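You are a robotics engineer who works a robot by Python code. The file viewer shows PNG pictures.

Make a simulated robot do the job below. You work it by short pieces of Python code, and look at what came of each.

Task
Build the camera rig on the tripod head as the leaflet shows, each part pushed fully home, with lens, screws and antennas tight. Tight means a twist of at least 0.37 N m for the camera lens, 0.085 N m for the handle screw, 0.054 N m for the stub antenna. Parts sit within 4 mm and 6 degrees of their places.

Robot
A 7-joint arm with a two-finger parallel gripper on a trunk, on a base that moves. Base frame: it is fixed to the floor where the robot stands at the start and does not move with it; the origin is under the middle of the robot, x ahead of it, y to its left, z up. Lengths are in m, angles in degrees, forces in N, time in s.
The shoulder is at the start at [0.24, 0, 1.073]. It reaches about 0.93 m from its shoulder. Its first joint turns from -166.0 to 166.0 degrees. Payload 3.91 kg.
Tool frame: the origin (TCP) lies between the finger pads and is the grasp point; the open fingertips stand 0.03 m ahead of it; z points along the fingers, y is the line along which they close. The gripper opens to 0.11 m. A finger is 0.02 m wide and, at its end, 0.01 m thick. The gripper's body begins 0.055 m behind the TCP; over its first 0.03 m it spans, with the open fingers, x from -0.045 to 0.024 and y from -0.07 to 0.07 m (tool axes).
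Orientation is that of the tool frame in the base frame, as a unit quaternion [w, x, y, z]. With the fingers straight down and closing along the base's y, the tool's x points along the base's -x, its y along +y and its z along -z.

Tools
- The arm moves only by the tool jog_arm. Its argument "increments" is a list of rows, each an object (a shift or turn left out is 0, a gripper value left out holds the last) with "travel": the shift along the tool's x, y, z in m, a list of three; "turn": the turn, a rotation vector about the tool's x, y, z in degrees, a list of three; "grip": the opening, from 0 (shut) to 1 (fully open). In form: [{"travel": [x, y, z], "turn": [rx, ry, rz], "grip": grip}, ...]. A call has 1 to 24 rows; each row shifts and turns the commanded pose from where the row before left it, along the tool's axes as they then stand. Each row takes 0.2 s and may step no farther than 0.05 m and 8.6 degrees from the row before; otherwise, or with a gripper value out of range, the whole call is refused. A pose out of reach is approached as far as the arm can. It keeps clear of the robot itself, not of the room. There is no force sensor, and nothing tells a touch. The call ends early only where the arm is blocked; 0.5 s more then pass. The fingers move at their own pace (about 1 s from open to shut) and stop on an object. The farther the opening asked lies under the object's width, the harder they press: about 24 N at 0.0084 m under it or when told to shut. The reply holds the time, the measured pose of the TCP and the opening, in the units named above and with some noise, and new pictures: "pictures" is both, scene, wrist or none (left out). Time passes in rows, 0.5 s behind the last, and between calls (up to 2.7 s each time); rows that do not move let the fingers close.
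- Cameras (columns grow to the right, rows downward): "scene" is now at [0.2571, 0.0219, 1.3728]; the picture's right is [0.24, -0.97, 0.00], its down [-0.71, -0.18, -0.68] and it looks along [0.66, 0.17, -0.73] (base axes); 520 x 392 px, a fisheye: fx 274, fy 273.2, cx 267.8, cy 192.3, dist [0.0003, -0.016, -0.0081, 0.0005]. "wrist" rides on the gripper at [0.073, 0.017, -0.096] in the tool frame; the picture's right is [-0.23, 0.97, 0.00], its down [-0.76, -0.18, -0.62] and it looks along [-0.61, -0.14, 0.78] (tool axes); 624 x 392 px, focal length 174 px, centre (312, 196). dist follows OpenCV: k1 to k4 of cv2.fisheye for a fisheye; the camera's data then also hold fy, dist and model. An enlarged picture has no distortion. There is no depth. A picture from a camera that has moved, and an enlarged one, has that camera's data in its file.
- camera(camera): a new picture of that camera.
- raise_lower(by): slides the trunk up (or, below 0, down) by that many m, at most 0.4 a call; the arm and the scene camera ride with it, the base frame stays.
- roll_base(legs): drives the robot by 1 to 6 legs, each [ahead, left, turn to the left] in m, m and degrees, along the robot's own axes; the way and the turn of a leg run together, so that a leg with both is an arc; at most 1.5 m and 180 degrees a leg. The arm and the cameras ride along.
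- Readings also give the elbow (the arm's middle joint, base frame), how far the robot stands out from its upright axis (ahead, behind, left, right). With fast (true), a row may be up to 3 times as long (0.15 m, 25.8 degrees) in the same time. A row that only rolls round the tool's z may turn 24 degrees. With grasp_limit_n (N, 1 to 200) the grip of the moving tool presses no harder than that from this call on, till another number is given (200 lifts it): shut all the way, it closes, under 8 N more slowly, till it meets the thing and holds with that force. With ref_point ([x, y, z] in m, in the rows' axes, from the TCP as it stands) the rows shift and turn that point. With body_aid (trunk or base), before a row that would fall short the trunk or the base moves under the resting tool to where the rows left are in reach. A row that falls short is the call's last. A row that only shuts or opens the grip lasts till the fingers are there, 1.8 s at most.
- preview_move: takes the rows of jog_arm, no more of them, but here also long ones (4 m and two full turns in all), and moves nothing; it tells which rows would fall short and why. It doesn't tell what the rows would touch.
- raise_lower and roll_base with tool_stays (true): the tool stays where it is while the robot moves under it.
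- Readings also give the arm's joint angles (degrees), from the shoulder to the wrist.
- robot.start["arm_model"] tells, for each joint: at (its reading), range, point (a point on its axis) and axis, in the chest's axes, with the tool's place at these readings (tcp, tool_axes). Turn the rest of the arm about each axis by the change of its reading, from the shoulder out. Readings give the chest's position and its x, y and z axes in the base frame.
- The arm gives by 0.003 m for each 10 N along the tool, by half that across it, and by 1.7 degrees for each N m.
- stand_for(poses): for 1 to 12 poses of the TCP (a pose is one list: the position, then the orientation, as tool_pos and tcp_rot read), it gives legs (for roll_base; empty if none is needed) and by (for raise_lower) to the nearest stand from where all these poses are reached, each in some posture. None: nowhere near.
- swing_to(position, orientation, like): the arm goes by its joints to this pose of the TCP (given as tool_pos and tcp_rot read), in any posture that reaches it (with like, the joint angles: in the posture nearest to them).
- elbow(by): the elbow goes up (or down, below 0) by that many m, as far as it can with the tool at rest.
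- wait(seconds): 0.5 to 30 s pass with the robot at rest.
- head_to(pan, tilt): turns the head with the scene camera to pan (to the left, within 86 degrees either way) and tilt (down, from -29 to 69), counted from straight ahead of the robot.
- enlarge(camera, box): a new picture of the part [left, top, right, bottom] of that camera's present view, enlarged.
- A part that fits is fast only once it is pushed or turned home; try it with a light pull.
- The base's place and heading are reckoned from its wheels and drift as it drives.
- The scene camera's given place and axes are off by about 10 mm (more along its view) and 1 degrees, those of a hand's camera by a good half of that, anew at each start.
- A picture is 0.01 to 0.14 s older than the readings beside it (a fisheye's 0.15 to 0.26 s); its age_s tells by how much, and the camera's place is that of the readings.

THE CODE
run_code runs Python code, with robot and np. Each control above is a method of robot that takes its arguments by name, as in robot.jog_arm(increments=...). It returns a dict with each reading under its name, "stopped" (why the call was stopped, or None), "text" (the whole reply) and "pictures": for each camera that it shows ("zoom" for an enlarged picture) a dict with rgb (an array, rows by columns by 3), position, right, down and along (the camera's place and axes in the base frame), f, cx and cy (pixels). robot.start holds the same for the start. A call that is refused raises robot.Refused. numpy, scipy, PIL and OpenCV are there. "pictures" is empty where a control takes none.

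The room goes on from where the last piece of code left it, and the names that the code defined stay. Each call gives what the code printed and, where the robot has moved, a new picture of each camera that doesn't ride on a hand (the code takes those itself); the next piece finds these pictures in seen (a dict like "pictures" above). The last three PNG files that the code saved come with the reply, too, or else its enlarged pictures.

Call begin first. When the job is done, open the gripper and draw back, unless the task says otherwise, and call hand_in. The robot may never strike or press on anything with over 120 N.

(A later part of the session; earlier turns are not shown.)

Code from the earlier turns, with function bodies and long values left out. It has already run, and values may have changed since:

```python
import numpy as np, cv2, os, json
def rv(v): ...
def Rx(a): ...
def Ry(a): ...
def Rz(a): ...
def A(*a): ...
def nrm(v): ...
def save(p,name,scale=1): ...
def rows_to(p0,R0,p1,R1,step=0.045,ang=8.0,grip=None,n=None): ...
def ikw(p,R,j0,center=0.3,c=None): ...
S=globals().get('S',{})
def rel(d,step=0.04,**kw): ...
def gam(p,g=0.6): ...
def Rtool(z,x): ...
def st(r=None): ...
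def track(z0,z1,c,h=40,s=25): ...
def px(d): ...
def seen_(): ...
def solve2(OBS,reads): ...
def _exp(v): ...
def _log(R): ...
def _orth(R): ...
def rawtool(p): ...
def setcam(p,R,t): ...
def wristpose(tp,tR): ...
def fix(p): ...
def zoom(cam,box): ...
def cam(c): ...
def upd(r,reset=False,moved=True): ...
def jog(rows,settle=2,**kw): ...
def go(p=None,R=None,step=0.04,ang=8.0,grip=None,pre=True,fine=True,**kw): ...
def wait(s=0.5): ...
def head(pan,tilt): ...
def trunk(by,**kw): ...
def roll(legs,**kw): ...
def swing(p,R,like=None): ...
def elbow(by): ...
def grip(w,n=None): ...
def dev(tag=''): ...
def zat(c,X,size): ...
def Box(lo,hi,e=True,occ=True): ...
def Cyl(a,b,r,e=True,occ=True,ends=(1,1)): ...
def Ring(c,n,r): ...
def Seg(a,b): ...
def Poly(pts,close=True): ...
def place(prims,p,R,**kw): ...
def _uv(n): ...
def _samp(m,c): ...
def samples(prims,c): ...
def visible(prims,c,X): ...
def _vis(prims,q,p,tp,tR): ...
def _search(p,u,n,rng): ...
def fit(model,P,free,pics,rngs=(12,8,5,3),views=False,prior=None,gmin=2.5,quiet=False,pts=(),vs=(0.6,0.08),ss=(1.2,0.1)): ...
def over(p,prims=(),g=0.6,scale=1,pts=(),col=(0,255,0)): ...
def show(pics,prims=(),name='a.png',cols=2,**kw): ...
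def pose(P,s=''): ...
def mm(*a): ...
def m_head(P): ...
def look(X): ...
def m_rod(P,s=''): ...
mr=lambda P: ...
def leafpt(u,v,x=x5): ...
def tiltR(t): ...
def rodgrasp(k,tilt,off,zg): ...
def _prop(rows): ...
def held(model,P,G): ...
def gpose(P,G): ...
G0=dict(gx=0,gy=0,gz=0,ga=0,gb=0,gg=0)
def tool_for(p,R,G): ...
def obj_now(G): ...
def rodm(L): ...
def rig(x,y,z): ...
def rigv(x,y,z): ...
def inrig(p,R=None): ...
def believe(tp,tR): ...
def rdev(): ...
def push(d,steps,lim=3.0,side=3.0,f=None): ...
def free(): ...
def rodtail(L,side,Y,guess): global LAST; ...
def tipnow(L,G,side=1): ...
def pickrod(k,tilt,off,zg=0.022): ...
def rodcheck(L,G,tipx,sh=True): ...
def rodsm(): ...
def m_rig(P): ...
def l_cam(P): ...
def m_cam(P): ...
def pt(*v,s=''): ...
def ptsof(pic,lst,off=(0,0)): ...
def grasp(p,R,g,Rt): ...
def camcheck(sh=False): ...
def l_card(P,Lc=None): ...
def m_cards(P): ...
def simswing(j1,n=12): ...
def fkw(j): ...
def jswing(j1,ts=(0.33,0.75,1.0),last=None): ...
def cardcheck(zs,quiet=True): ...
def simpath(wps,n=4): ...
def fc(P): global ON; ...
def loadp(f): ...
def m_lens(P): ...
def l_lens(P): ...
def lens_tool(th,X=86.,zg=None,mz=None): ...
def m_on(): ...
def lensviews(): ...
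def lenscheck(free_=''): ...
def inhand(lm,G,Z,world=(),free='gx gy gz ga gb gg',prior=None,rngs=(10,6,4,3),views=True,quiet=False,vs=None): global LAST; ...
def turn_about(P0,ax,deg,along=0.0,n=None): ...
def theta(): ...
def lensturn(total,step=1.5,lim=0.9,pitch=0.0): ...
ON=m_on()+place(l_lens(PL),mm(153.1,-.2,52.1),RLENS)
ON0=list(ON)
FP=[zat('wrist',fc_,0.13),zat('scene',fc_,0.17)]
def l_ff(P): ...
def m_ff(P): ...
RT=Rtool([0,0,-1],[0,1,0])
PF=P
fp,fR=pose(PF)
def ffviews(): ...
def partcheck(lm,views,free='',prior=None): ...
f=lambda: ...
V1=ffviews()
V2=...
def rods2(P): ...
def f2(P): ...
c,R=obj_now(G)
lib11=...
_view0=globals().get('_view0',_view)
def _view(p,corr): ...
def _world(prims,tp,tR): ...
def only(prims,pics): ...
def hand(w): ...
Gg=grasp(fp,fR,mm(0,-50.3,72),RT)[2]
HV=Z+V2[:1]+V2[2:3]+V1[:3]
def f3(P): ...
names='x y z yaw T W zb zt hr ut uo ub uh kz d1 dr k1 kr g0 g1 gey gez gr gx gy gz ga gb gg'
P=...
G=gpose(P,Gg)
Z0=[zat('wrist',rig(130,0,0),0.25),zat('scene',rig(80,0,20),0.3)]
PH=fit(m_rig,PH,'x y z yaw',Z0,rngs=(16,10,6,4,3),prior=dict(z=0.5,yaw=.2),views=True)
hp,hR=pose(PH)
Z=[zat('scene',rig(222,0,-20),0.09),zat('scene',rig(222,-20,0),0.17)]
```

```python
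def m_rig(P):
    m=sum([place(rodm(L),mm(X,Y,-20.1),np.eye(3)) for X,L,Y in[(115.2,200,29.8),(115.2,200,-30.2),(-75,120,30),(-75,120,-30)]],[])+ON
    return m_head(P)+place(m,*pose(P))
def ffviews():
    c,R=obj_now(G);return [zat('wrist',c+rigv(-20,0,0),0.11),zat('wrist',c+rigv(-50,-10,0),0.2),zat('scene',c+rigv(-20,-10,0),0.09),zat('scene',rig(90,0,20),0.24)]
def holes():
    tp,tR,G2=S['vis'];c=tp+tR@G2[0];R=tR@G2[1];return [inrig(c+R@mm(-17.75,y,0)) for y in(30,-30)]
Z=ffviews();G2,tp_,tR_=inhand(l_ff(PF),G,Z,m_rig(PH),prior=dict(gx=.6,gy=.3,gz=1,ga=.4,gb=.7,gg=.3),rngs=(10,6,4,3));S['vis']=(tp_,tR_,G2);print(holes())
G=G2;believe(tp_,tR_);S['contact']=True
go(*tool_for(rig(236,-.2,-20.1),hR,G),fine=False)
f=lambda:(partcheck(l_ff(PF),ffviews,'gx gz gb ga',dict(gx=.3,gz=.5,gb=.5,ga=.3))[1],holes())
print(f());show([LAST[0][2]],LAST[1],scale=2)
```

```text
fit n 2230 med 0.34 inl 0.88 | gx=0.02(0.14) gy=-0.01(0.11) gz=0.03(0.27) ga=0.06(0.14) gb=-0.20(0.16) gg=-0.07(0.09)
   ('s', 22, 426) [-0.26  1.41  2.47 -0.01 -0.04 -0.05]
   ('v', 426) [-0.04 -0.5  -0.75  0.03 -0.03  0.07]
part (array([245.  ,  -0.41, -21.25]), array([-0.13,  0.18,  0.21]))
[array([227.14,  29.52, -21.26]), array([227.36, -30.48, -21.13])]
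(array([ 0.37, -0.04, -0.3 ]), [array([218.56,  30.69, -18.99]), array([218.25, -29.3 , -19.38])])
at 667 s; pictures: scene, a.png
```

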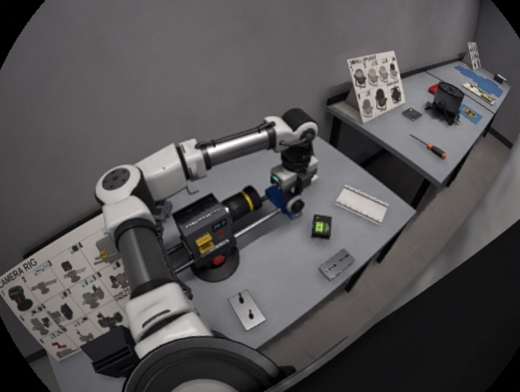

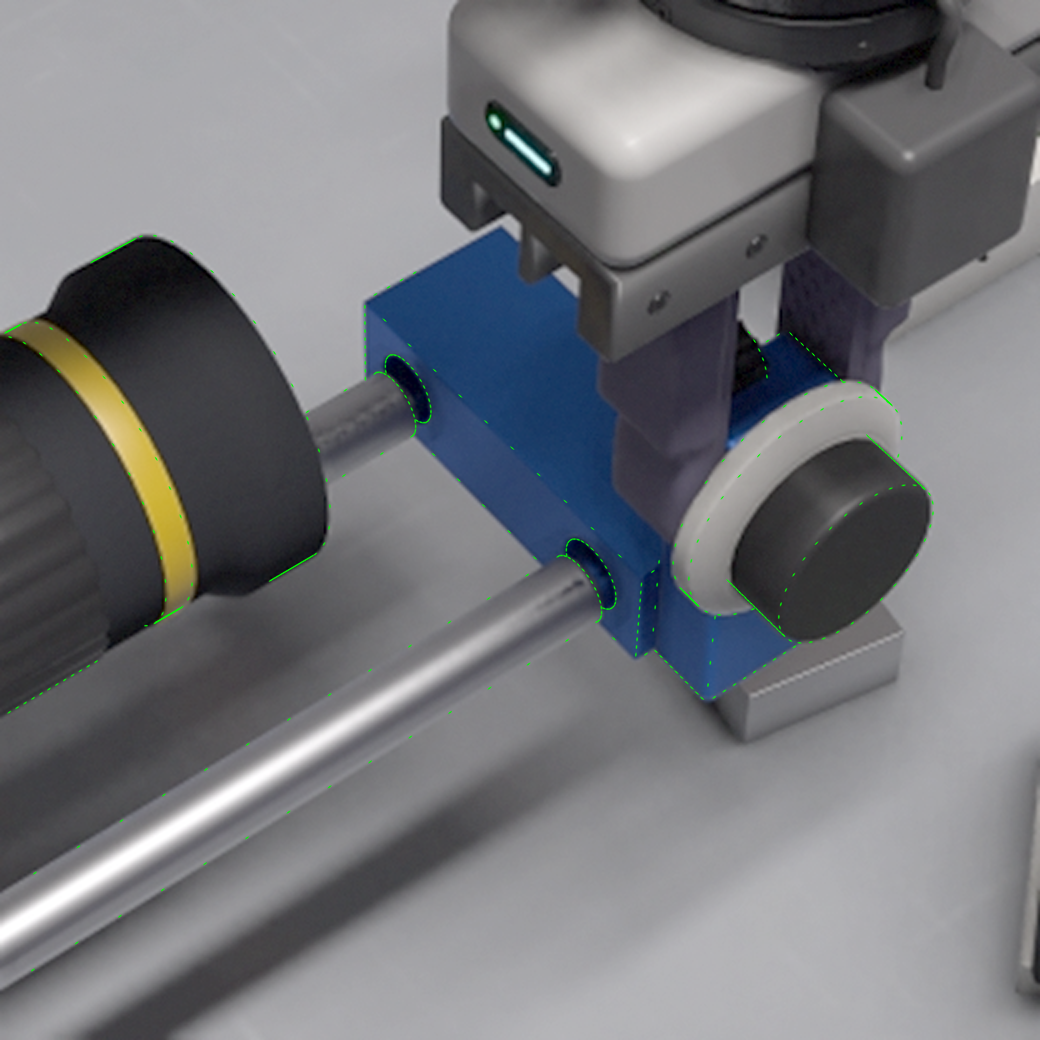

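```python
def servo(check,target,adv,steps,gain=0.8,lim=2.0,rotgain=0.6):
    """check() -> (position in rig mm, rotation error deg); creep along adv by steps, correcting the rest"""
    adv=nrm(adv);S['contact']=True;e,r_=check();exp_=e@adv
    for s in steps:
        d=np.array(target,float)-e;d-=adv*(d@adv);tp,tR,G2=S['vis']
        c=S['p']+S['R']@G2[0];dR=rv(-pose(PH)[1]@r_*rotgain*(np.abs(r_).max()>0.15))
        p1=c+dR@(S['p']-c)+rigv(*(d*gain+adv*s));jog(rows_to(S['p'],S['R'],p1,dR@S['R'],n=1))
        e,r_=check();exp_+=s;lag=exp_-e@adv
        print('  at',e,'rot',r_,'lag %.1f'%lag,'dev',rdev()[0].round(1))
        if lag>lim: print('  stop: lag');return False
    return True
chk=lambda:partcheck(l_ff(PF),ffviews,'gx gz gb ga',dict(gx=.3,gz=.5,gb=.5,ga=.3))
ok=servo(chk,[0,-.2,-20.1],[-1,0,0],[0.7,0.7,0.7,1,1,1.5,1.5,2],lim=2.2);show([LAST[0][2]],LAST[1])
```

```text
at [235.26  -1.31 -20.87] rot [-0.61 -0.13 -0.03] lag -0.2 dev [-1.2 -0.5  0.5]
  at [234.47  -0.01 -19.49] rot [ 0.33  0.07 -0.03] lag -0.3 dev [-0.9 -0.5  1. ]
  at [232.95  -0.18 -18.9 ] rot [ 0.27  0.03 -0.03] lag -1.1 dev [-1.4 -0.6  1.6]
  at [232.61   0.06 -19.99] rot [-0.13 -0.41 -0.02] lag -0.4 dev [-1.8 -0.4  0.9]
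  at [232.3   -0.04 -19.99] rot [-0.38  0.13 -0.21] lag 0.2 dev [-0.9  0.6  2.3]
  at [232.1   -0.08 -19.91] rot [ 0.18 -0.15 -0.01] lag 1.5 dev [0.4 0.8 2.3]
  at [229.19  -0.35 -19.54] rot [0.36 0.15 0.26] lag 0.1 dev [-1.8  0.1  2.2]
  at [227.8   -0.28 -19.63] rot [-0.36  0.09  0.1 ] lag 0.7 dev [0.2 0.3 2.8]
at 673 s; pictures: scene, a.png
```

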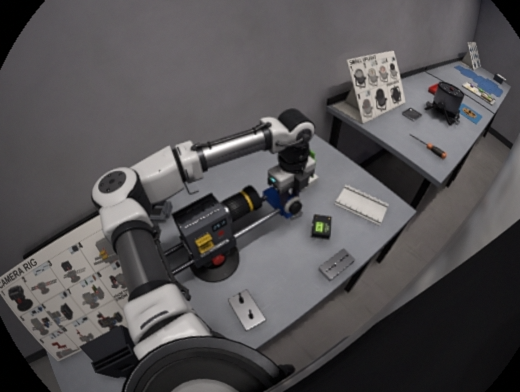

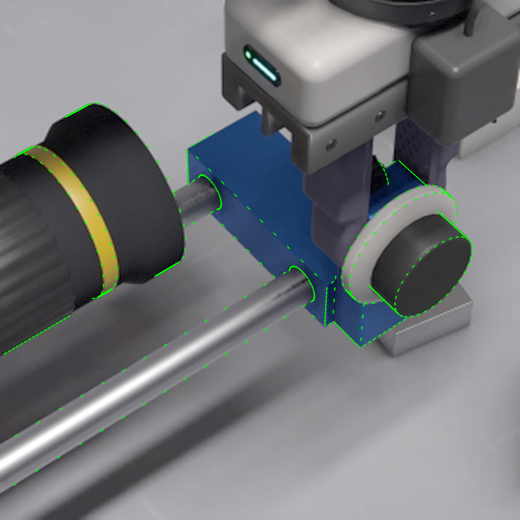

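```python
rel(rigv(-2,0,1.3));print(chk(),rdev())
t,ok=push([-1,0,0],[4,6,8,10,10,10,10],lim=2.5,side=3,f=chk)
show([LAST[0][1],LAST[0][2]],LAST[1])
```

```text
(array([225.7 ,  -0.35, -19.73]), array([-0.24,  0.08,  0.02])) (array([-0.6124,  0.9136,  1.3123]), array([-0.1502, -0.1641, -0.1972]))
  in 4.0 dev [-0.7 -0.1  1.6] rot [ 0.02 -0.25 -0.09] w 0.0276 (array([221.57,  -0.28, -19.58]), array([-0.22, -0.  ,  0.1 ]))
  in 10.0 dev [-0.7  0.7  2.2] rot [-0.1  -0.26 -0.26] w 0.0276 (array([215.83,  -0.41, -19.49]), array([-0.31, -0.04, -0.06]))
  in 18.0 dev [-0.6 -0.3  2.4] rot [-0.22 -0.11 -0.11] w 0.0276 (array([206.87,  -0.17, -18.9 ]), array([-0.16,  0.15,  0.09]))
  in 28.0 dev [0.5 0.2 1.8] rot [-0.11 -0.19 -0.28] w 0.0276 (array([197.82,  -0.14, -19.34]), array([ 0.  ,  0.06, -0.09]))
  in 38.0 dev [-0.7  0.1  1.5] rot [ 0.06 -0.12 -0.1 ] w 0.0276 (array([186.9 ,  -0.  , -19.81]), array([0.06, 0.18, 0.1 ]))
  in 48.0 dev [0.6 0.1 1.3] rot [-0.02 -0.44 -0.3 ] w 0.0276 (array([179.38,  -0.26, -19.48]), array([-0.04, -0.18, -0.14]))
  in 58.0 dev [1.9 0.  1.9] rot [ 0.16 -0.28 -0.38] w 0.0276 (array([169.94,  -0.2 , -19.77]), array([-0.03, -0.03, -0.14]))
at 681 s; pictures: scene, a.png
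```

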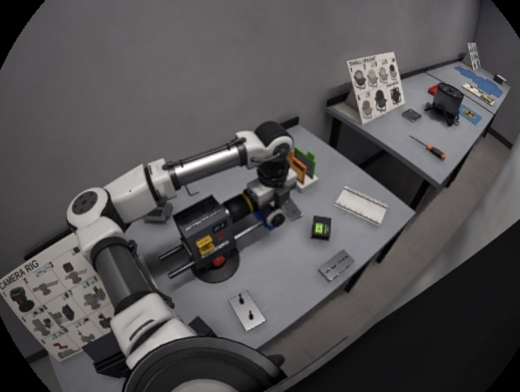

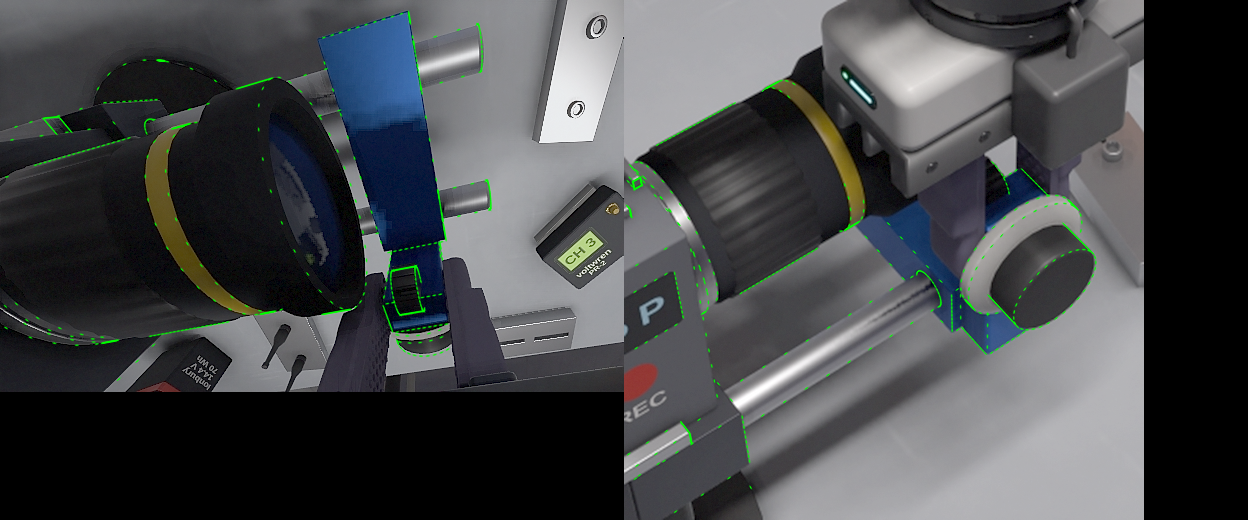

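```python
rel(rigv(-2,0,0.8));print(chk(),rdev())
t,ok=push([-1,0,0],[4,3,2,2,2,3,4,5,5],lim=3,side=3,f=chk)
show([LAST[0][1],LAST[0][2]],LAST[1])
```

```text
(array([167.29,  -0.24, -19.47]), array([-0.16, -0.15, -0.04])) (array([1.1111, 0.402 , 0.3991]), array([-0.0465, -0.4087, -0.2366]))
  in 4.0 dev [ 0.7 -0.1  1.1] rot [ 0.03 -0.22 -0.12] w 0.0276 (array([162.85,  -0.28, -19.44]), array([-0.12,  0.04, -0.  ]))
  in 7.0 dev [-0.2  0.5  1.7] rot [-0.13 -0.23 -0.03] w 0.0276 (array([158.81,  -0.34, -19.17]), array([-0.25,  0.03,  0.16]))
  in 9.0 dev [1.5 0.7 1.9] rot [-0.25 -0.28 -0.15] w 0.0276 (array([158.52,  -0.32, -19.09]), array([-0.36,  0.02,  0.03]))
  in 11.0 dev [ 3.4 -0.1  1.4] rot [-0.17 -0.44 -0.39] w 0.0276 (array([158.72,  -0.29, -19.1 ]), array([-0.3 , -0.15, -0.17]))
  stop: lag
at 684 s; pictures: scene, a.png
```

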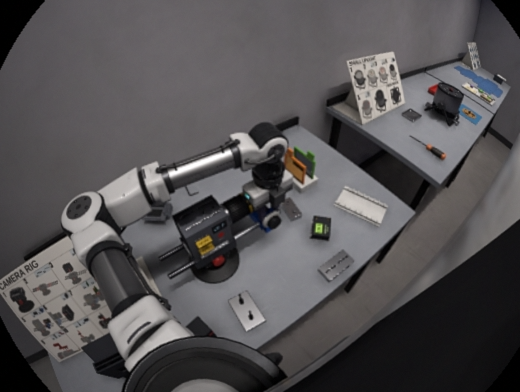

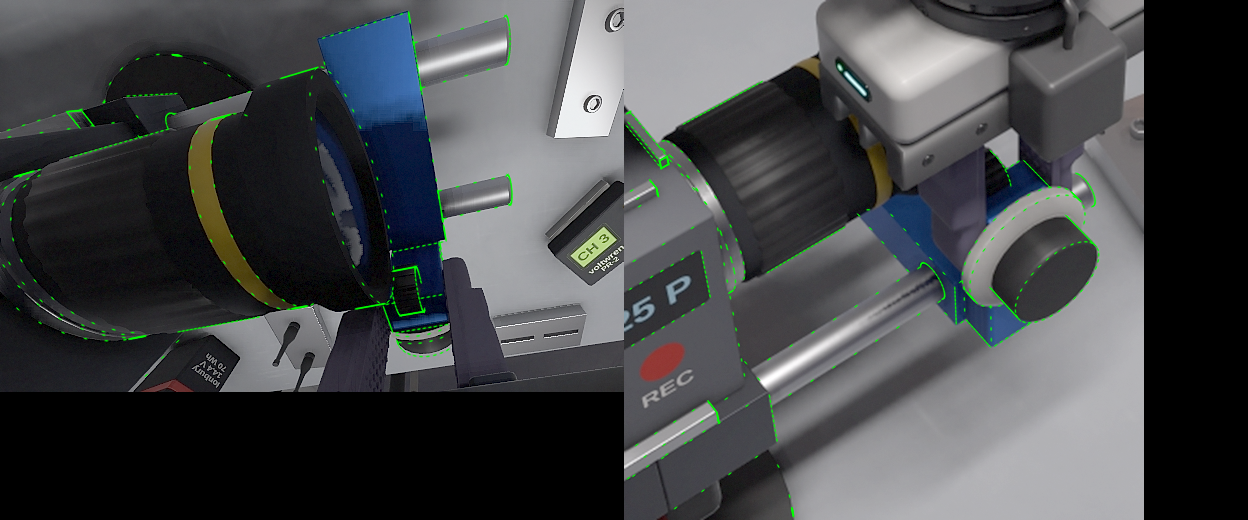

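```python
rel(rigv(5.5,0,0));print(chk(),rdev())
c=S['p']+S['R']@G[0];dR=rv(hR[:,0]*0.8)
jog(rows_to(S['p'],S['R'],c+dR@(S['p']-c)+rigv(0,-0.8,-0.3),dR@S['R'],n=1));print(chk(),rdev())
t,ok=push([-1,0,0],[2,1.5,1.5,1.5,2],lim=2.8,side=4,f=chk)
z=zat('wrist',obj_now(G)[0]+rigv(-6,-33,64),0.03);save(gam(z,0.45),'a.png',1.5)
```

```text
(array([159.08,  -0.44, -19.5 ]), array([-0.18,  0.24,  0.25])) (array([-0.6652, -0.3012,  1.4347]), array([-0.0112, -0.1095,  0.0155]))
(array([160.41,  -0.57, -19.65]), array([0.47, 0.36, 0.21])) (array([0.2235, 0.001 , 0.9197]), array([-0.2745,  0.0749,  0.0077]))
  in 2.0 dev [1.8 0.3 0.6] rot [-0.22 -0.15  0.13] w 0.0276 (array([159.1 ,  -0.77, -19.43]), array([0.48, 0.21, 0.31]))
  in 3.5 dev [0.3 0.9 1.1] rot [-0.18  0.03  0.13] w 0.0276 (array([157.21,  -1.04, -19.41]), array([0.54, 0.3 , 0.31]))
  in 5.0 dev [0.6 0.6 1.3] rot [-0.19 -0.08  0.02] w 0.0276 (array([155.57,  -0.74, -19.22]), array([0.55, 0.22, 0.29]))
  in 6.5 dev [ 0.9 -0.1  2.1] rot [-0.19 -0.1   0.04] w 0.0276 (array([154.69,  -1.14, -19.56]), array([0.54, 0.22, 0.23]))
  in 8.5 dev [ 0.1 -0.9  1.1] rot [ 0.06 -0.13 -0.12] w 0.0276 (array([151.76,  -1.19, -19.17]), array([0.64, 0.17, 0.1 ]))
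at 689 s; pictures: scene, a.png
```

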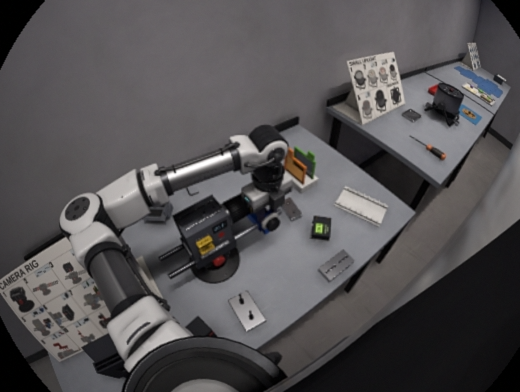

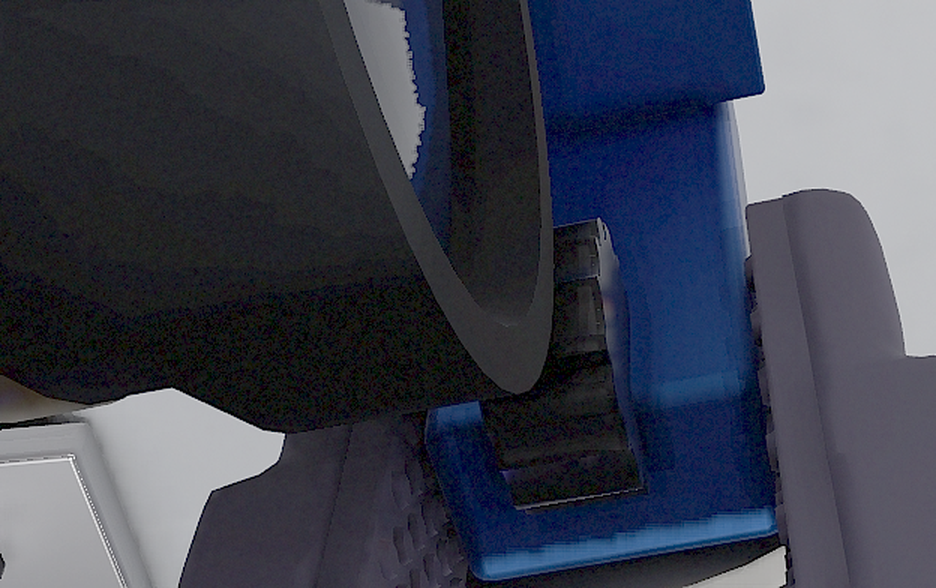

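```python
t,ok=push([-1,0,0],[4,6,8,8],lim=3,side=4,f=chk)
if ok:
    c=S['p']+S['R']@G[0];dR=rv(hR[:,0]*-0.45)
    jog(rows_to(S['p'],S['R'],c+dR@(S['p']-c)+rigv(-3,0.6,0.5),dR@S['R'],n=1));print(chk(),rdev())
    t,ok=push([-1,0,0],[10,10,8,4,3,3,2,2,2,2,2],lim=3.2,side=4,f=chk)
show([LAST[0][1],LAST[0][3]],LAST[1])
```

```text
in 4.0 dev [-0.7  0.2  1.5] rot [-0.01 -0.09 -0.07] w 0.0276 (array([147.28,  -1.07, -18.98]), array([0.65, 0.19, 0.18]))
  in 10.0 dev [0.1 1.  2. ] rot [-0.12 -0.08 -0.04] w 0.0276 (array([141.35,  -0.79, -19.29]), array([0.64, 0.35, 0.19]))
  in 18.0 dev [-0.7 -0.4  1.7] rot [-0.13 -0.08 -0.03] w 0.0276 (array([132.61,  -0.84, -18.81]), array([0.69, 0.26, 0.18]))
  in 26.0 dev [-1.2  0.4  1. ] rot [-0.02 -0.18 -0.16] w 0.0276 (array([124.34,  -1.01, -18.6 ]), array([0.78, 0.1 , 0.04]))
(array([122.46,  -0.95, -18.47]), array([ 0.14, -0.04, -0.04])) (array([-0.2414, -0.0626,  2.2649]), array([-0.213 , -0.411 , -0.2116]))
  in 10.0 dev [-0.9  0.   1.1] rot [-0.12 -0.31 -0.33] w 0.0276 (array([112.76,  -1.12, -18.6 ]), array([ 0.24, -0.04, -0.1 ]))
  in 20.0 dev [-0.3  0.4  0.5] rot [-0.15 -0.26 -0.27] w 0.0276 (array([102.73,  -0.42, -19.15]), array([ 0.17,  0.11, -0.07]))
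  in 28.0 dev [-0.4 -0.   0.8] rot [-0.17 -0.34 -0.24] w 0.0276 (array([ 94.72,  -0.96, -18.88]), array([ 0.16, -0.03,  0.02]))
  in 32.0 dev [-0.4 -0.4  0.2] rot [-0.18 -0.22 -0.24] w 0.0276 (array([ 90.  ,  -0.95, -19.1 ]), array([ 0.2 ,  0.22, -0.04]))
  in 35.0 dev [-0.1  0.1  1.4] rot [-0.15 -0.35 -0.31] w 0.0276 (array([ 87.82,  -0.96, -18.99]), array([ 0.25,  0.11, -0.12]))
  in 38.0 dev [ 0.4 -0.4  2.4] rot [-0.33 -0.29 -0.08] w 0.0276 (array([ 84.02,  -0.82, -18.5 ]), array([0.11, 0.19, 0.06]))
  in 40.0 dev [-0.3 -0.9  1.4] rot [-0.24 -0.48 -0.38] w 0.0276 (array([ 83.11,  -0.95, -18.4 ]), array([ 0.12, -0.03, -0.18]))
  in 42.0 dev [-0.9 -0.3  1.6] rot [-0.28 -0.51 -0.49] w 0.0276 (array([ 81.24,  -1.16, -17.74]), array([ 0.07, -0.29, -0.1 ]))
  in 44.0 dev [-1.3  0.3  2.3] rot [-0.34 -0.53 -0.4 ] w 0.0276 (array([ 78.55,  -1.02, -18.4 ]), array([ 0.02, -0.08, -0.17]))
  in 46.0 dev [ 0.3 -0.5  1.7] rot [-0.47 -0.63 -0.37] w 0.0276 (array([ 77.92,  -1.01, -18.37]), array([-0.09, -0.17, -0.21]))
  in 48.0 dev [ 2.5 -0.2  2.2] rot [-0.45 -0.88 -0.31] w 0.0276 (array([ 77.97,  -0.98, -18.37]), array([-0.1 , -0.43, -0.17]))
at 703 s; pictures: scene, a.png
```

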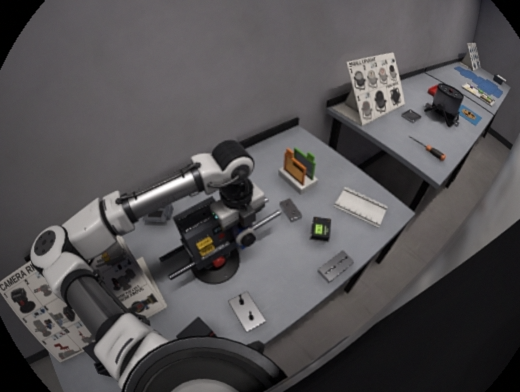

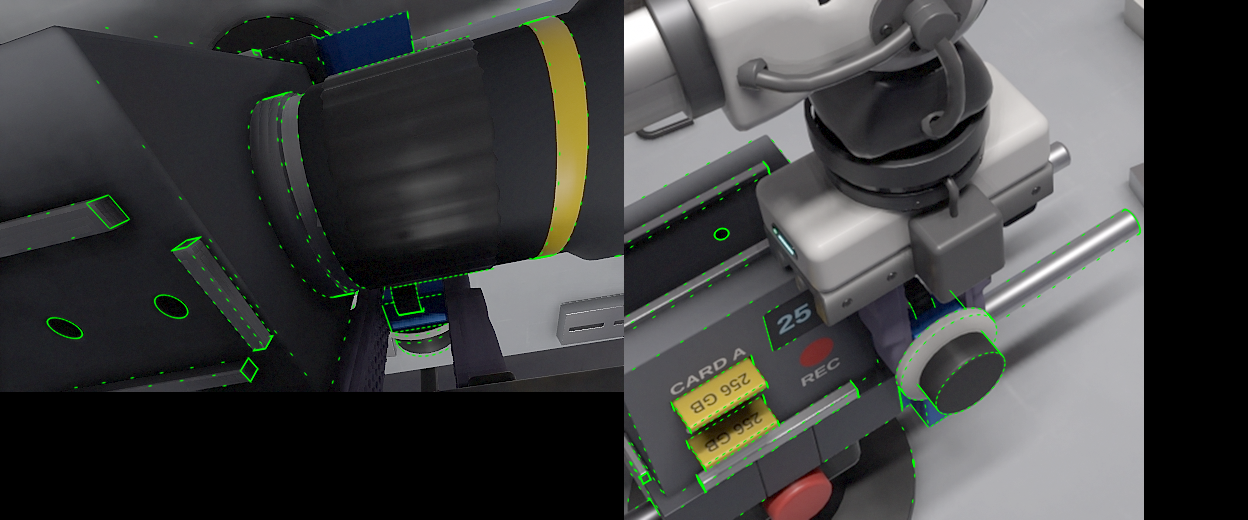

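```python
push([-1,0,0],[1.5],lim=9,side=5,f=chk);push([1,0,0],[3.5,1.5,1],lim=3,side=5,f=chk);push([-1,0,0],[3,2],lim=9,side=5,f=chk)
rel(rigv(3.3,0,1));grip(0.037);free();rel(rigv(0,-1,0));rel([0,0,0.05],step=0.01);rel([0,0,0.03]);st()
Z=[zat('wrist',rig(75,0,0),0.15),zat('scene',rig(75,-30,10),0.16)]
def f(P): return m_rig(PH)+place(place(l_ff(PF),mm(P['X'],P['Y'],P['Z']),Rx(P['a'])),hp,hR)
P=fit(f,dict(X=78,Y=0,Z=-20,a=0),'X Y Z a',Z,views=True,rngs=(10,6,3),vs=(1.5,.1));show(Z,f(P))
```

```text
in 1.5 dev [ 3.2 -0.2  1.7] rot [-0.27 -1.45 -0.38] w 0.0276 (array([ 78.07,  -1.04, -18.02]), array([ 0.03, -1.06, -0.19]))
  in 3.5 dev [ 1.3 -0.6  2.5] rot [-0.28 -0.7  -0.29] w 0.0276 (array([ 77.96,  -1.43, -18.42]), array([ 0.05, -0.29, -0.12]))
  in 5.0 dev [ 0.1 -1.4  2. ] rot [-0.47 -0.26 -0.32] w 0.0276 (array([ 77.91,  -1.49, -18.39]), array([-0.13,  0.05, -0.15]))
  in 6.0 dev [-1.5 -1.4  1.7] rot [-0.34 -0.09 -0.14] w 0.0276 (array([ 77.98,  -1.42, -18.39]), array([-0.03,  0.26,  0.02]))
  in 3.0 dev [ 1.2 -0.4  1.4] rot [-0.41 -0.43 -0.23] w 0.0276 (array([ 78.01,  -1.44, -18.3 ]), array([-0.05, -0.09, -0.06]))
  in 5.0 dev [ 2.4 -1.1  2.1] rot [-0.25 -0.82 -0.3 ] w 0.0276 (array([ 77.89,  -1.48, -18.06]), array([ 0.09, -0.53, -0.14]))
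t 711.8 p [0.7687 0.2471 1.0034] z [-0.006  0.01  -1.   ] y [ 0.064 -0.998 -0.01 ] w 0.0366 j [-31  89  82 124 -95 -98  83] elb [0.76 0.61 1.16] 
fit n 1392 med 0.47 inl 0.81 | X=79.32(0.13) Y=-1.40(0.26) Z=-19.62(0.35) a=-1.48(0.26)
   ('s', 22, 481) [ 0.19  0.58  1.51  0.   -0.04  0.03]
   ('v', 481) [-0.35  0.31 -1.44  0.05 -0.07 -0.02]
at 712 s; pictures: scene, a.png
```

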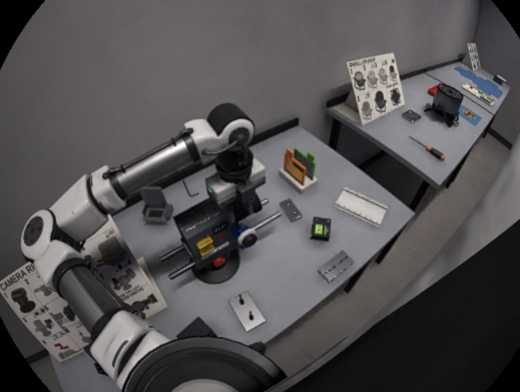

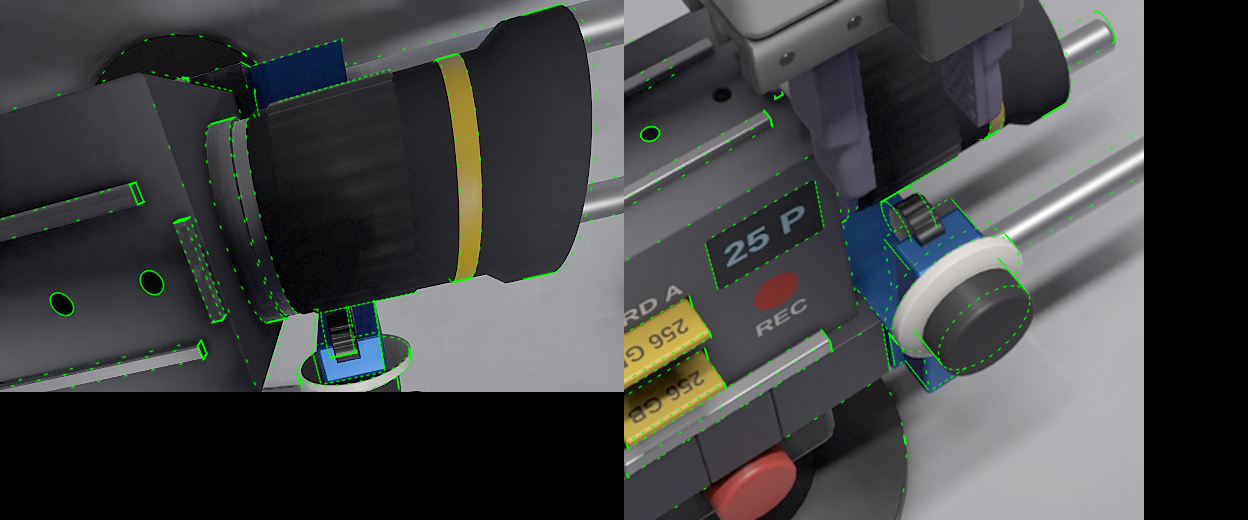

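```python
grip(0.1)
go(rig(190,-20,150),hR@Rtool([0,0,-1],[0,1,0]))
go(rig(215,0,120),hR@Rtool([0,0,-1],[1,0,0]));st()
W1=[zat('wrist',rig(150,0,-10),0.12),zat('wrist',rig(60,0,10),0.2),zat('scene',rig(150,0,0),0.2),zat('scene',rig(0,0,10),0.26)]
def f(P):
    r=[]
    for s,Y in(('a',30),('b',-30)): r+=[Cyl(mm(37,Y,-20.1),mm(P['X'+s]-1,P['Y'+s],P['Z'+s]),0.00745)]
    m=r+place(rodm(120),mm(-75,30,-20.1),np.eye(3))+place(rodm(120),mm(-75,-30,-20.1),np.eye(3))
    m+=place(ON0,mm(P['cx'],P['cy'],P['cz']),Rz(P['cyaw'])@Ry(P['cp']))+place(l_ff(PF),mm(P['X'],P['Y'],P['Z']),Rx(P['a']))
    return m_head(P)+place(m,*pose(P))
P=dict(PH,X=78,Y=0,Z=-20,a=0,Xa=215,Xb=215,Ya=30,Yb=-30,Za=-20,Zb=-20,cx=0,cy=0,cz=0,cyaw=0,cp=0)
P=fit(f,P,'x y z yaw X Y Z a Xa Xb Ya Yb Za Zb cx cy cz cyaw cp',W1+Z,views=True,rngs=(12,8,5,3),prior=dict(x=1,y=1,z=1));show(W1,f(P))
```

```text
Traceback (most recent call last):
  File "code114", line 4, in <module>
    go(rig(215,0,120),hR@Rtool([0,0,-1],[1,0,0]));st()
    ~~^^^^^^^^^^^^^^^^^^^^^^^^^^^^^^^^^^^^^^^^^^^
Short: preview: would fall short: row 12 (row 12: joint 7 at its end (1 is at the shoulder); short by 0.003 m and 5.0 degrees; another posture of the arm reaches the last pose; with body_aid the robot looks for a place from which the rows are in reach)
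at 715 s; pictures: scene
```

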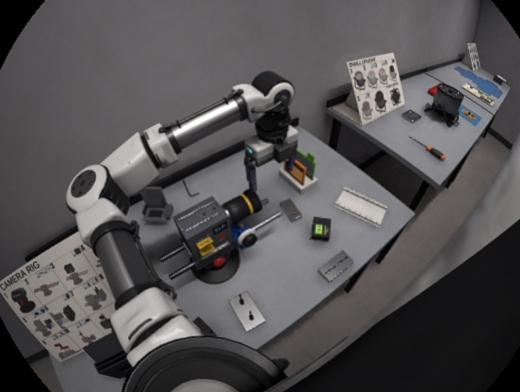

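```python
W0=[zat('wrist',rig(170,0,-10),0.14)]
go(rig(215,0,120),hR@Rtool([0,0,-1],[1,0.4,0]));st()
W1=[zat('wrist',rig(170,0,-10),0.12),zat('wrist',rig(60,0,10),0.2),zat('scene',rig(150,0,0),0.2),zat('scene',rig(0,0,10),0.26)]
def f(P):
    r=[]
    for s,Y in(('a',30),('b',-30)): r+=[Cyl(mm(37,Y,-20.1),mm(P['X'+s]-1,P['Y'+s],P['Z'+s]),0.00745)]
    m=r+place(rodm(120),mm(-75,30,-20.1),np.eye(3))+place(rodm(120),mm(-75,-30,-20.1),np.eye(3))
    m+=place(ON0,mm(P['cx'],P['cy'],P['cz']),Rz(P['cyaw'])@Ry(P['cp']))+place(l_ff(PF),mm(P['X'],P['Y'],P['Z']),Rx(P['a']))
    return m_head(P)+place(m,*pose(P))
P=dict(PH,X=78,Y=0,Z=-20,a=0,Xa=215,Xb=215,Ya=30,Yb=-30,Za=-20,Zb=-20,cx=0,cy=0,cz=0,cyaw=0,cp=0)
P=fit(f,P,'x y z yaw X Y Z a Xa Xb Ya Yb Za Zb cx cy cz cyaw cp',W1+W0+Z,views=True,rngs=(12,8,5,3),prior=dict(x=1,y=1,z=1));show(W1,f(P))
```

```text
t 718.3 p [0.8301 0.1118 0.9888] z [-0.002 -0.001 -1.   ] y [-0.904 -0.428  0.002] w 0.0995 j [ -9  88  83  98 -89 -97 156] elb [0.79 0.47 1.15] 
fit n 4387 med 0.45 inl 0.8 | x=817.22(0.35) y=326.57(0.36) z=869.96(0.43) yaw=-86.61(0.11) X=79.83(0.14) Y=-0.21(0.22) Z=-21.47(0.38) a=-1.45(0.17) Xa=214.38(0.24) Xb=214.44(0.28) Ya=29.18(0.44) Yb=-30.52(0.43) Za=-23.01(0.53) Zb=-24.00(0.49) cx=-0.01(0.16) cy=0.18(0.16) cz=-0.36(0.29) cyaw=0.19(0.11) cp=-0.11(0.09)
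   ('s', 22, 481) [ 0.53  0.7   1.38 -0.06 -0.05  0.07]
   ('s', 22, 485) [-0.38  1.11  2.77 -0.04 -0.05  0.05]
   ('v', 481) [ 0.04  0.27 -0.87  0.03 -0.03  0.01]
   ('v', 483) [-0.28 -0.23 -0.44 -0.02  0.02  0.04]
   ('v', 485) [ 0.16 -0.42  0.04  0.   -0.   -0.06]
at 718 s; pictures: scene, a.png
```

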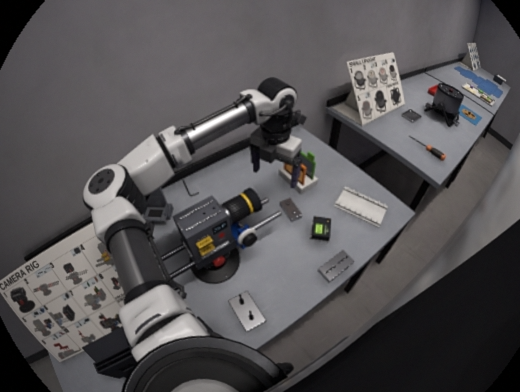

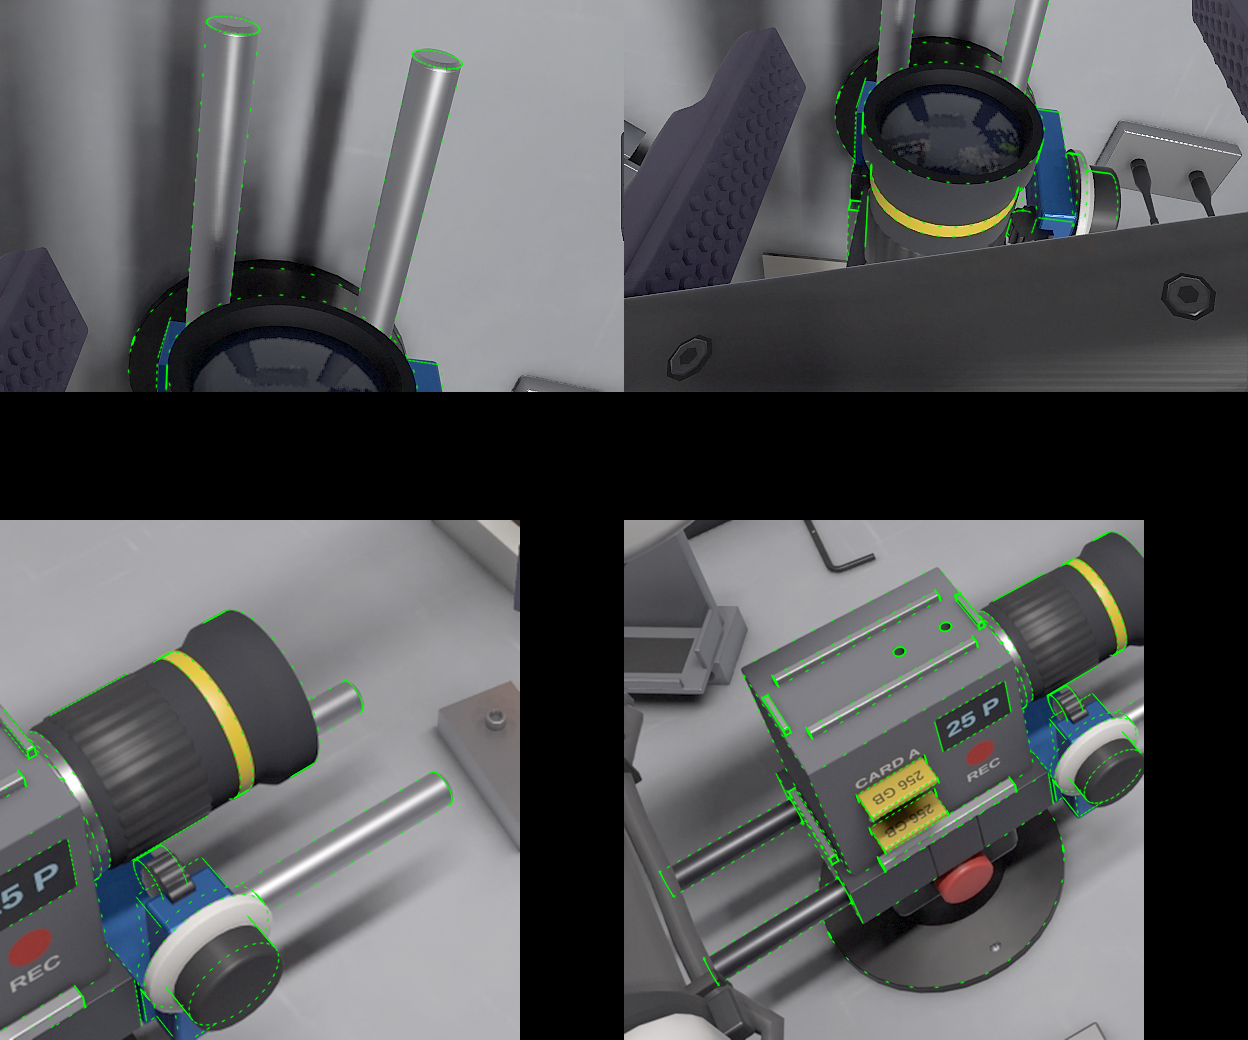

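```python
def f(P):
    r=[]
    for s,Y in(('a',30),('b',-30)): r+=[Cyl(mm(60,P['y0'+s],P['z0'+s]),mm(P['X'+s]-1,P['Y'+s],P['Z'+s]),0.00745,ends=(0,1))]
    m=r+place(rodm(120),mm(-75,30,-20.1),np.eye(3))+place(rodm(120),mm(-75,-30,-20.1),np.eye(3))
    m+=place(ON0,mm(P['cx'],P['cy'],P['cz']),Rz(P['cyaw'])@Ry(P['cp']))+place(l_ff(PF),mm(P['X'],P['Y'],P['Z']),Rz(P['c'])@Ry(P['b'])@Rx(P['a']))
    return m_head(P)+place(m,*pose(P))
W2=[zat('scene',rig(80,-50,0),0.09),zat('wrist',rig(80,-55,0),0.09)]
P.update(b=1,c=0,a=0,X=78.5,Z=-20.5,Y=-.2,y0a=30,y0b=-30,z0a=-20.4,z0b=-20.4)
P=fit(f,P,'x y z yaw X Y Z a b c Xa Xb Ya Yb Za Zb y0a y0b z0a z0b cx cy cz cyaw cp',W1+W0+Z+W2,views=True,rngs=(14,10,8,5,3),prior=dict(x=1,y=1,z=1,y0a=.4,y0b=.4,z0a=.4,z0b=.4));show(W2,f(P),scale=1.4)
```

```text
fit n 5705 med 0.41 inl 0.86 | x=817.20(0.35) y=326.91(0.35) z=869.57(0.41) yaw=-86.61(0.11) X=78.84(0.18) Y=-0.33(0.19) Z=-21.30(0.27) a=1.07(0.11) b=1.47(0.13) c=0.61(0.16) Xa=214.77(0.22) Xb=214.60(0.23) Ya=29.28(0.43) Yb=-30.64(0.43) Za=-23.38(0.47) Zb=-24.03(0.46) y0a=29.82(0.25) y0b=-30.11(0.28) z0a=-20.42(0.40) z0b=-20.48(0.37) cx=-0.19(0.15) cy=-0.03(0.15) cz=-0.04(0.26) cyaw=0.23(0.11) cp=-0.00(0.08)
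   ('s', 22, 481) [ 0.54  0.96  1.22 -0.03 -0.04  0.05]
   ('s', 22, 485) [ 0.08  1.07  2.34 -0.01 -0.03  0.05]
   ('v', 481) [-0.07  0.37 -0.52  0.01 -0.02  0.04]
   ('v', 483) [-0.18 -0.21 -0.25 -0.02  0.01 -0.  ]
   ('v', 485) [ 0.11 -0.79  0.02  0.01 -0.01 -0.02]
at 718 s; pictures: a.png
```

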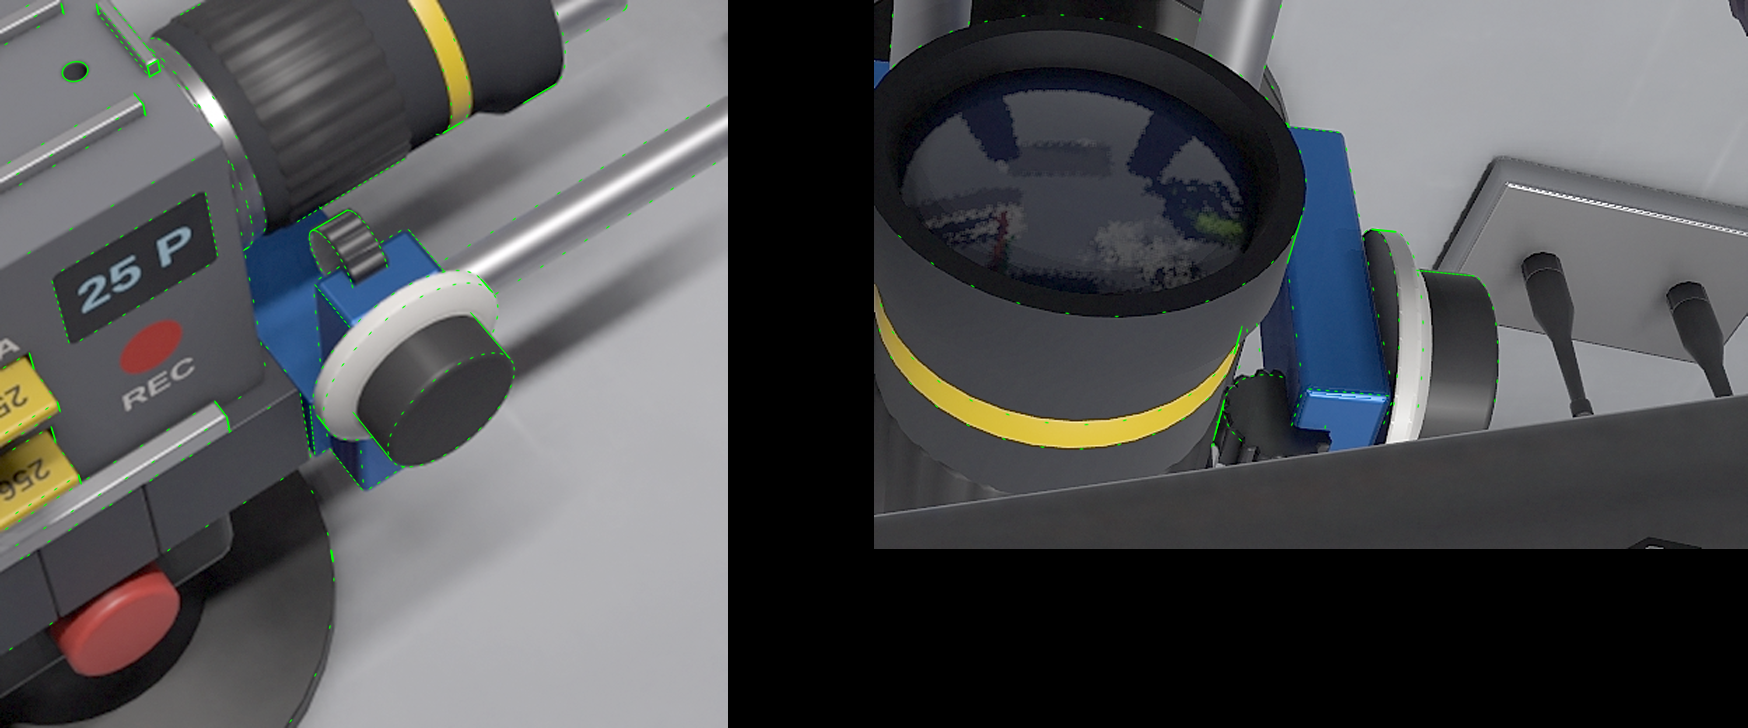

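```python
PH.update({k:P[k] for k in('x','y','z','yaw')});hp,hR=pose(PH);PFIT=dict(P);frig=f
go(A(0.78,0.08,1.10));roll([[-0.03,-0.2,0]],tool_stays=True);st()
def flip(R=None):
    j=S['j'].copy();j[4]+=180 if j[4]<0 else -180;j[5]*=-1;j[6]+=180 if j[6]<0 else -180
    p=S['p'].copy();R=S['R'].copy() if R is None else R
    j,e=ikw(p,R,j,center=0);print(j.round(0),e);jswing(j,ts=(0.2,0.4,0.6,0.8,1.0),last=(p,R))
flip(hR@tiltR(0))
```

```text
None []
base [0.1544, 0.2593, -0.2]
t 726.5 p [0.7806 0.0809 1.0995] z [-0.002 -0.001 -1.   ] y [-0.904 -0.427  0.002] w 0.0995 j [ -33   95   69  115 -104 -106  160] elb [0.72 0.42 1.2 ] 
[-33.  93.  68. 115.  77. 108.   2.] 9.167168951793845e-08
t 728.8 p [ 0.9001 -0.0403  1.1873] z [ 0.583 -0.581 -0.567] y [-0.639 -0.76   0.122] w 0.0995 j [-36 106  76 115 -72 -53 123] elb [0.7  0.43 1.26] 
t 731.2 p [ 0.8652 -0.1019  1.3409] z [ 0.418 -0.892  0.171] y [-0.89  -0.365  0.273] w 0.0995 j [-36 103  74 115 -12 -17  70] elb [0.7  0.43 1.24] 
t 733.1 p [ 0.7227 -0.1134  1.3403] z [-0.278 -0.946  0.167] y [-0.957  0.287  0.032] w 0.0995 j [-33  96  70 115   0  22  69] elb [0.72 0.42 1.2 ] 
t 735.9 p [ 0.6828 -0.0558  1.1903] z [-0.48  -0.667 -0.57 ] y [-0.857  0.494  0.144] w 0.0995 j [-32  93  68 115  42  66  32] elb [0.72 0.42 1.19] 
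t 737.8 p [0.7813 0.0812 1.099 ] z [-0.001  0.002 -1.   ] y [-0.998 -0.057  0.001] w 0.0995 j [-36 105  75 114  70  97   5] elb [0.7  0.43 1.25]
at 738 s; pictures: scene
```

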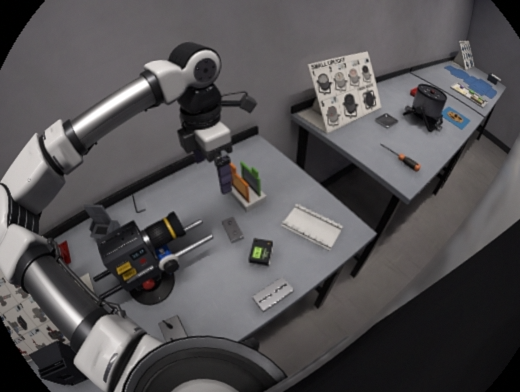

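```python
grip(0.034);look(rig(150,0,0))
Rt=hR@tiltR(30)
def rodtool(X,Y,Z): return rig(X,Y,Z)-Rt[:,2]*0.022
go(rodtool(200,-30,40),Rt);go(rodtool(195,-30.5,5),Rt);st()
def rviews(): return [zat('wrist',rig(190,0,-20),0.11),zat('wrist',rig(80,0,10),0.2),zat('scene',rig(170,0,-10),0.16),zat('scene',rig(30,0,10),0.26)]
def rfit(P,V,names='Xa Xb Ya Yb Za Zb X Y Z a b c',**kw):
    if S['contact']:
        for z in V:
            z['tool']=(S['mp'].copy(),S['mR'].copy())
            if z['cam']=='wrist': fix(z)
    return fit(frig,P,names,V,views=True,rngs=(12,8,5,3),prior=dict(x=1,y=1,z=.5,yaw=.2,Y=.5,Z=.7,a=.7,b=1,c=.7),ss=(2,.1),**kw)
V=rviews();PFIT=rfit(PFIT,V,'x y z yaw Xa Xb Ya Yb Za Zb X Y Z a b c');PH.update({k:PFIT[k] for k in('x','y','z','yaw')});hp,hR=pose(PH);show([V[0],V[2]],frig(PFIT))
```

```text
t 745.1 p [0.799  0.1194 0.8942] z [-0.031  0.499 -0.866] y [-0.998 -0.06   0.001] w 0.0337 j [-21 101 110 108  86  98   1] elb [0.74 0.35 1.21] 
fit n 2184 med 0.41 inl 0.89 | x=816.84(0.53) y=326.94(0.67) z=869.01(0.39) yaw=-86.65(0.09) Xa=214.01(1.42) Xb=213.69(1.12) Ya=29.00(0.97) Yb=-30.64(0.41) Za=-23.64(1.16) Zb=-23.89(0.88) X=78.75(0.35) Y=-0.43(0.20) Z=-21.18(0.29) a=1.03(0.18) b=1.11(0.28) c=0.70(0.23)
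   ('s', 24, 497) [-0.09  0.3   1.23 -0.07 -0.01  0.03]
   ('v', 497) [ 0.14 -0.04  0.69  0.   -0.02 -0.02]
at 745 s; pictures: scene, a.png
```

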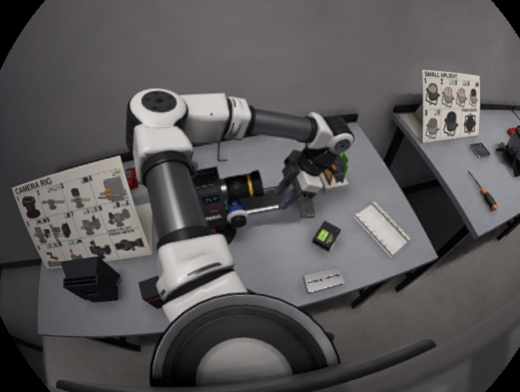

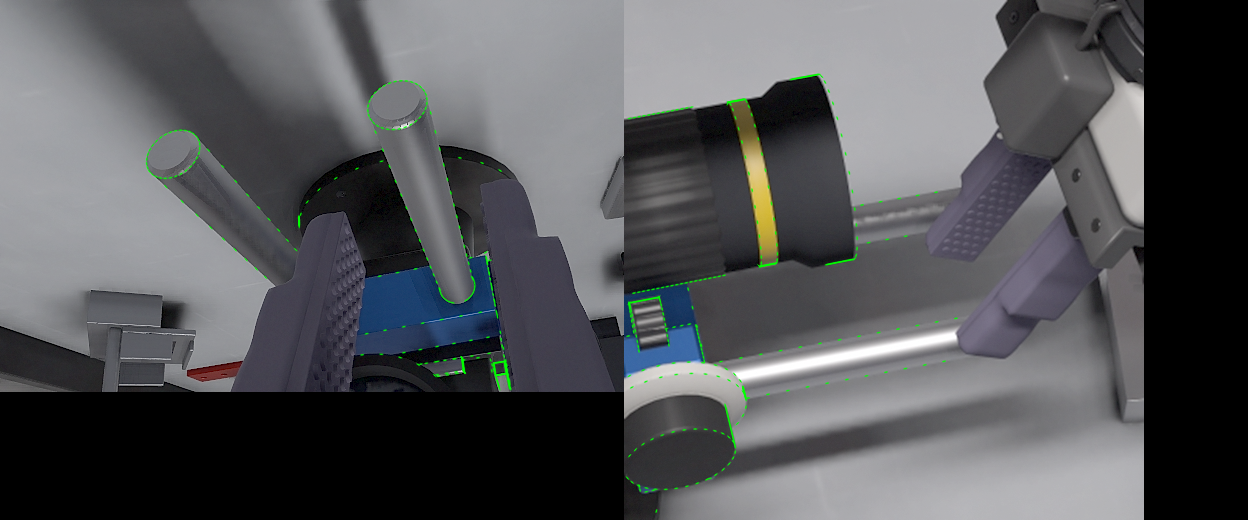

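```python
_,tp_,tR_=_view(V[0],PFIT['_corr']);believe(tp_,tR_)
Rt=hR@Ry(1.2)@tiltR(30)
go(rodtool(192,-30.5,-15),Rt,step=0.008,fine=False);S['contact']=True;go(rodtool(192,-30.5,-23.4),Rt,step=0.005,fine=False);print(rdev())
print(grip(0),rdev())
def rs():
    global PFIT,V
    V=rviews();PFIT=rfit(PFIT,V,quiet=True);P=PFIT;tp=_view(V[0],P['_corr'])[1]
    return 'a %.1f %.1f %.1f | b %.1f %.1f %.1f | ff %.1f %.1f %.1f rot %.1f %.1f %.1f | lag %s'%(*[P[k] for k in 'Xa Ya Za Xb Yb Zb X Y Z a b c'.split()],(hR.T@(tp-S['p'])*1000).round(1))
print(rs())
for i in range(3):
    turn_about(rig(37,-30,-20),hR[:,1],-0.42);print(rdev()[0].round(1),rs())
show([V[0],V[2]],frig(PFIT))
```

```text
(array([ 0.4972, -0.2787, -0.4258]), array([ 0.29  ,  0.1606, -0.4011]))
0.0138 (array([ 0.497 , -0.2864, -0.3905]), array([ 0.2915,  0.1582, -0.3942]))
a 214.4 29.3 -23.7 | b 214.4 -31.0 -23.9 | ff 78.7 -0.3 -21.2 rot 1.1 1.1 0.7 | lag [ 1.  -0.7 -0.3]
[ 0.2  0.3 -0.9] a 214.4 29.4 -23.9 | b 213.9 -30.7 -22.8 | ff 78.8 -0.1 -21.2 rot 1.0 0.6 0.7 | lag [ 0.7 -0.3 -0.4]
[0.2 0.4 0.2] a 214.4 29.5 -24.0 | b 213.9 -30.6 -21.6 | ff 78.7 -0.2 -20.9 rot 1.0 0.2 0.7 | lag [ 0.9 -0.3 -0.3]
[ 1.2  0.4 -0.4] a 214.6 29.6 -24.2 | b 214.5 -30.6 -20.0 | ff 78.4 -0.2 -20.8 rot 0.7 -0.0 0.8 | lag [ 1.4 -0.3 -0. ]
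at 751 s; pictures: scene, a.png
```

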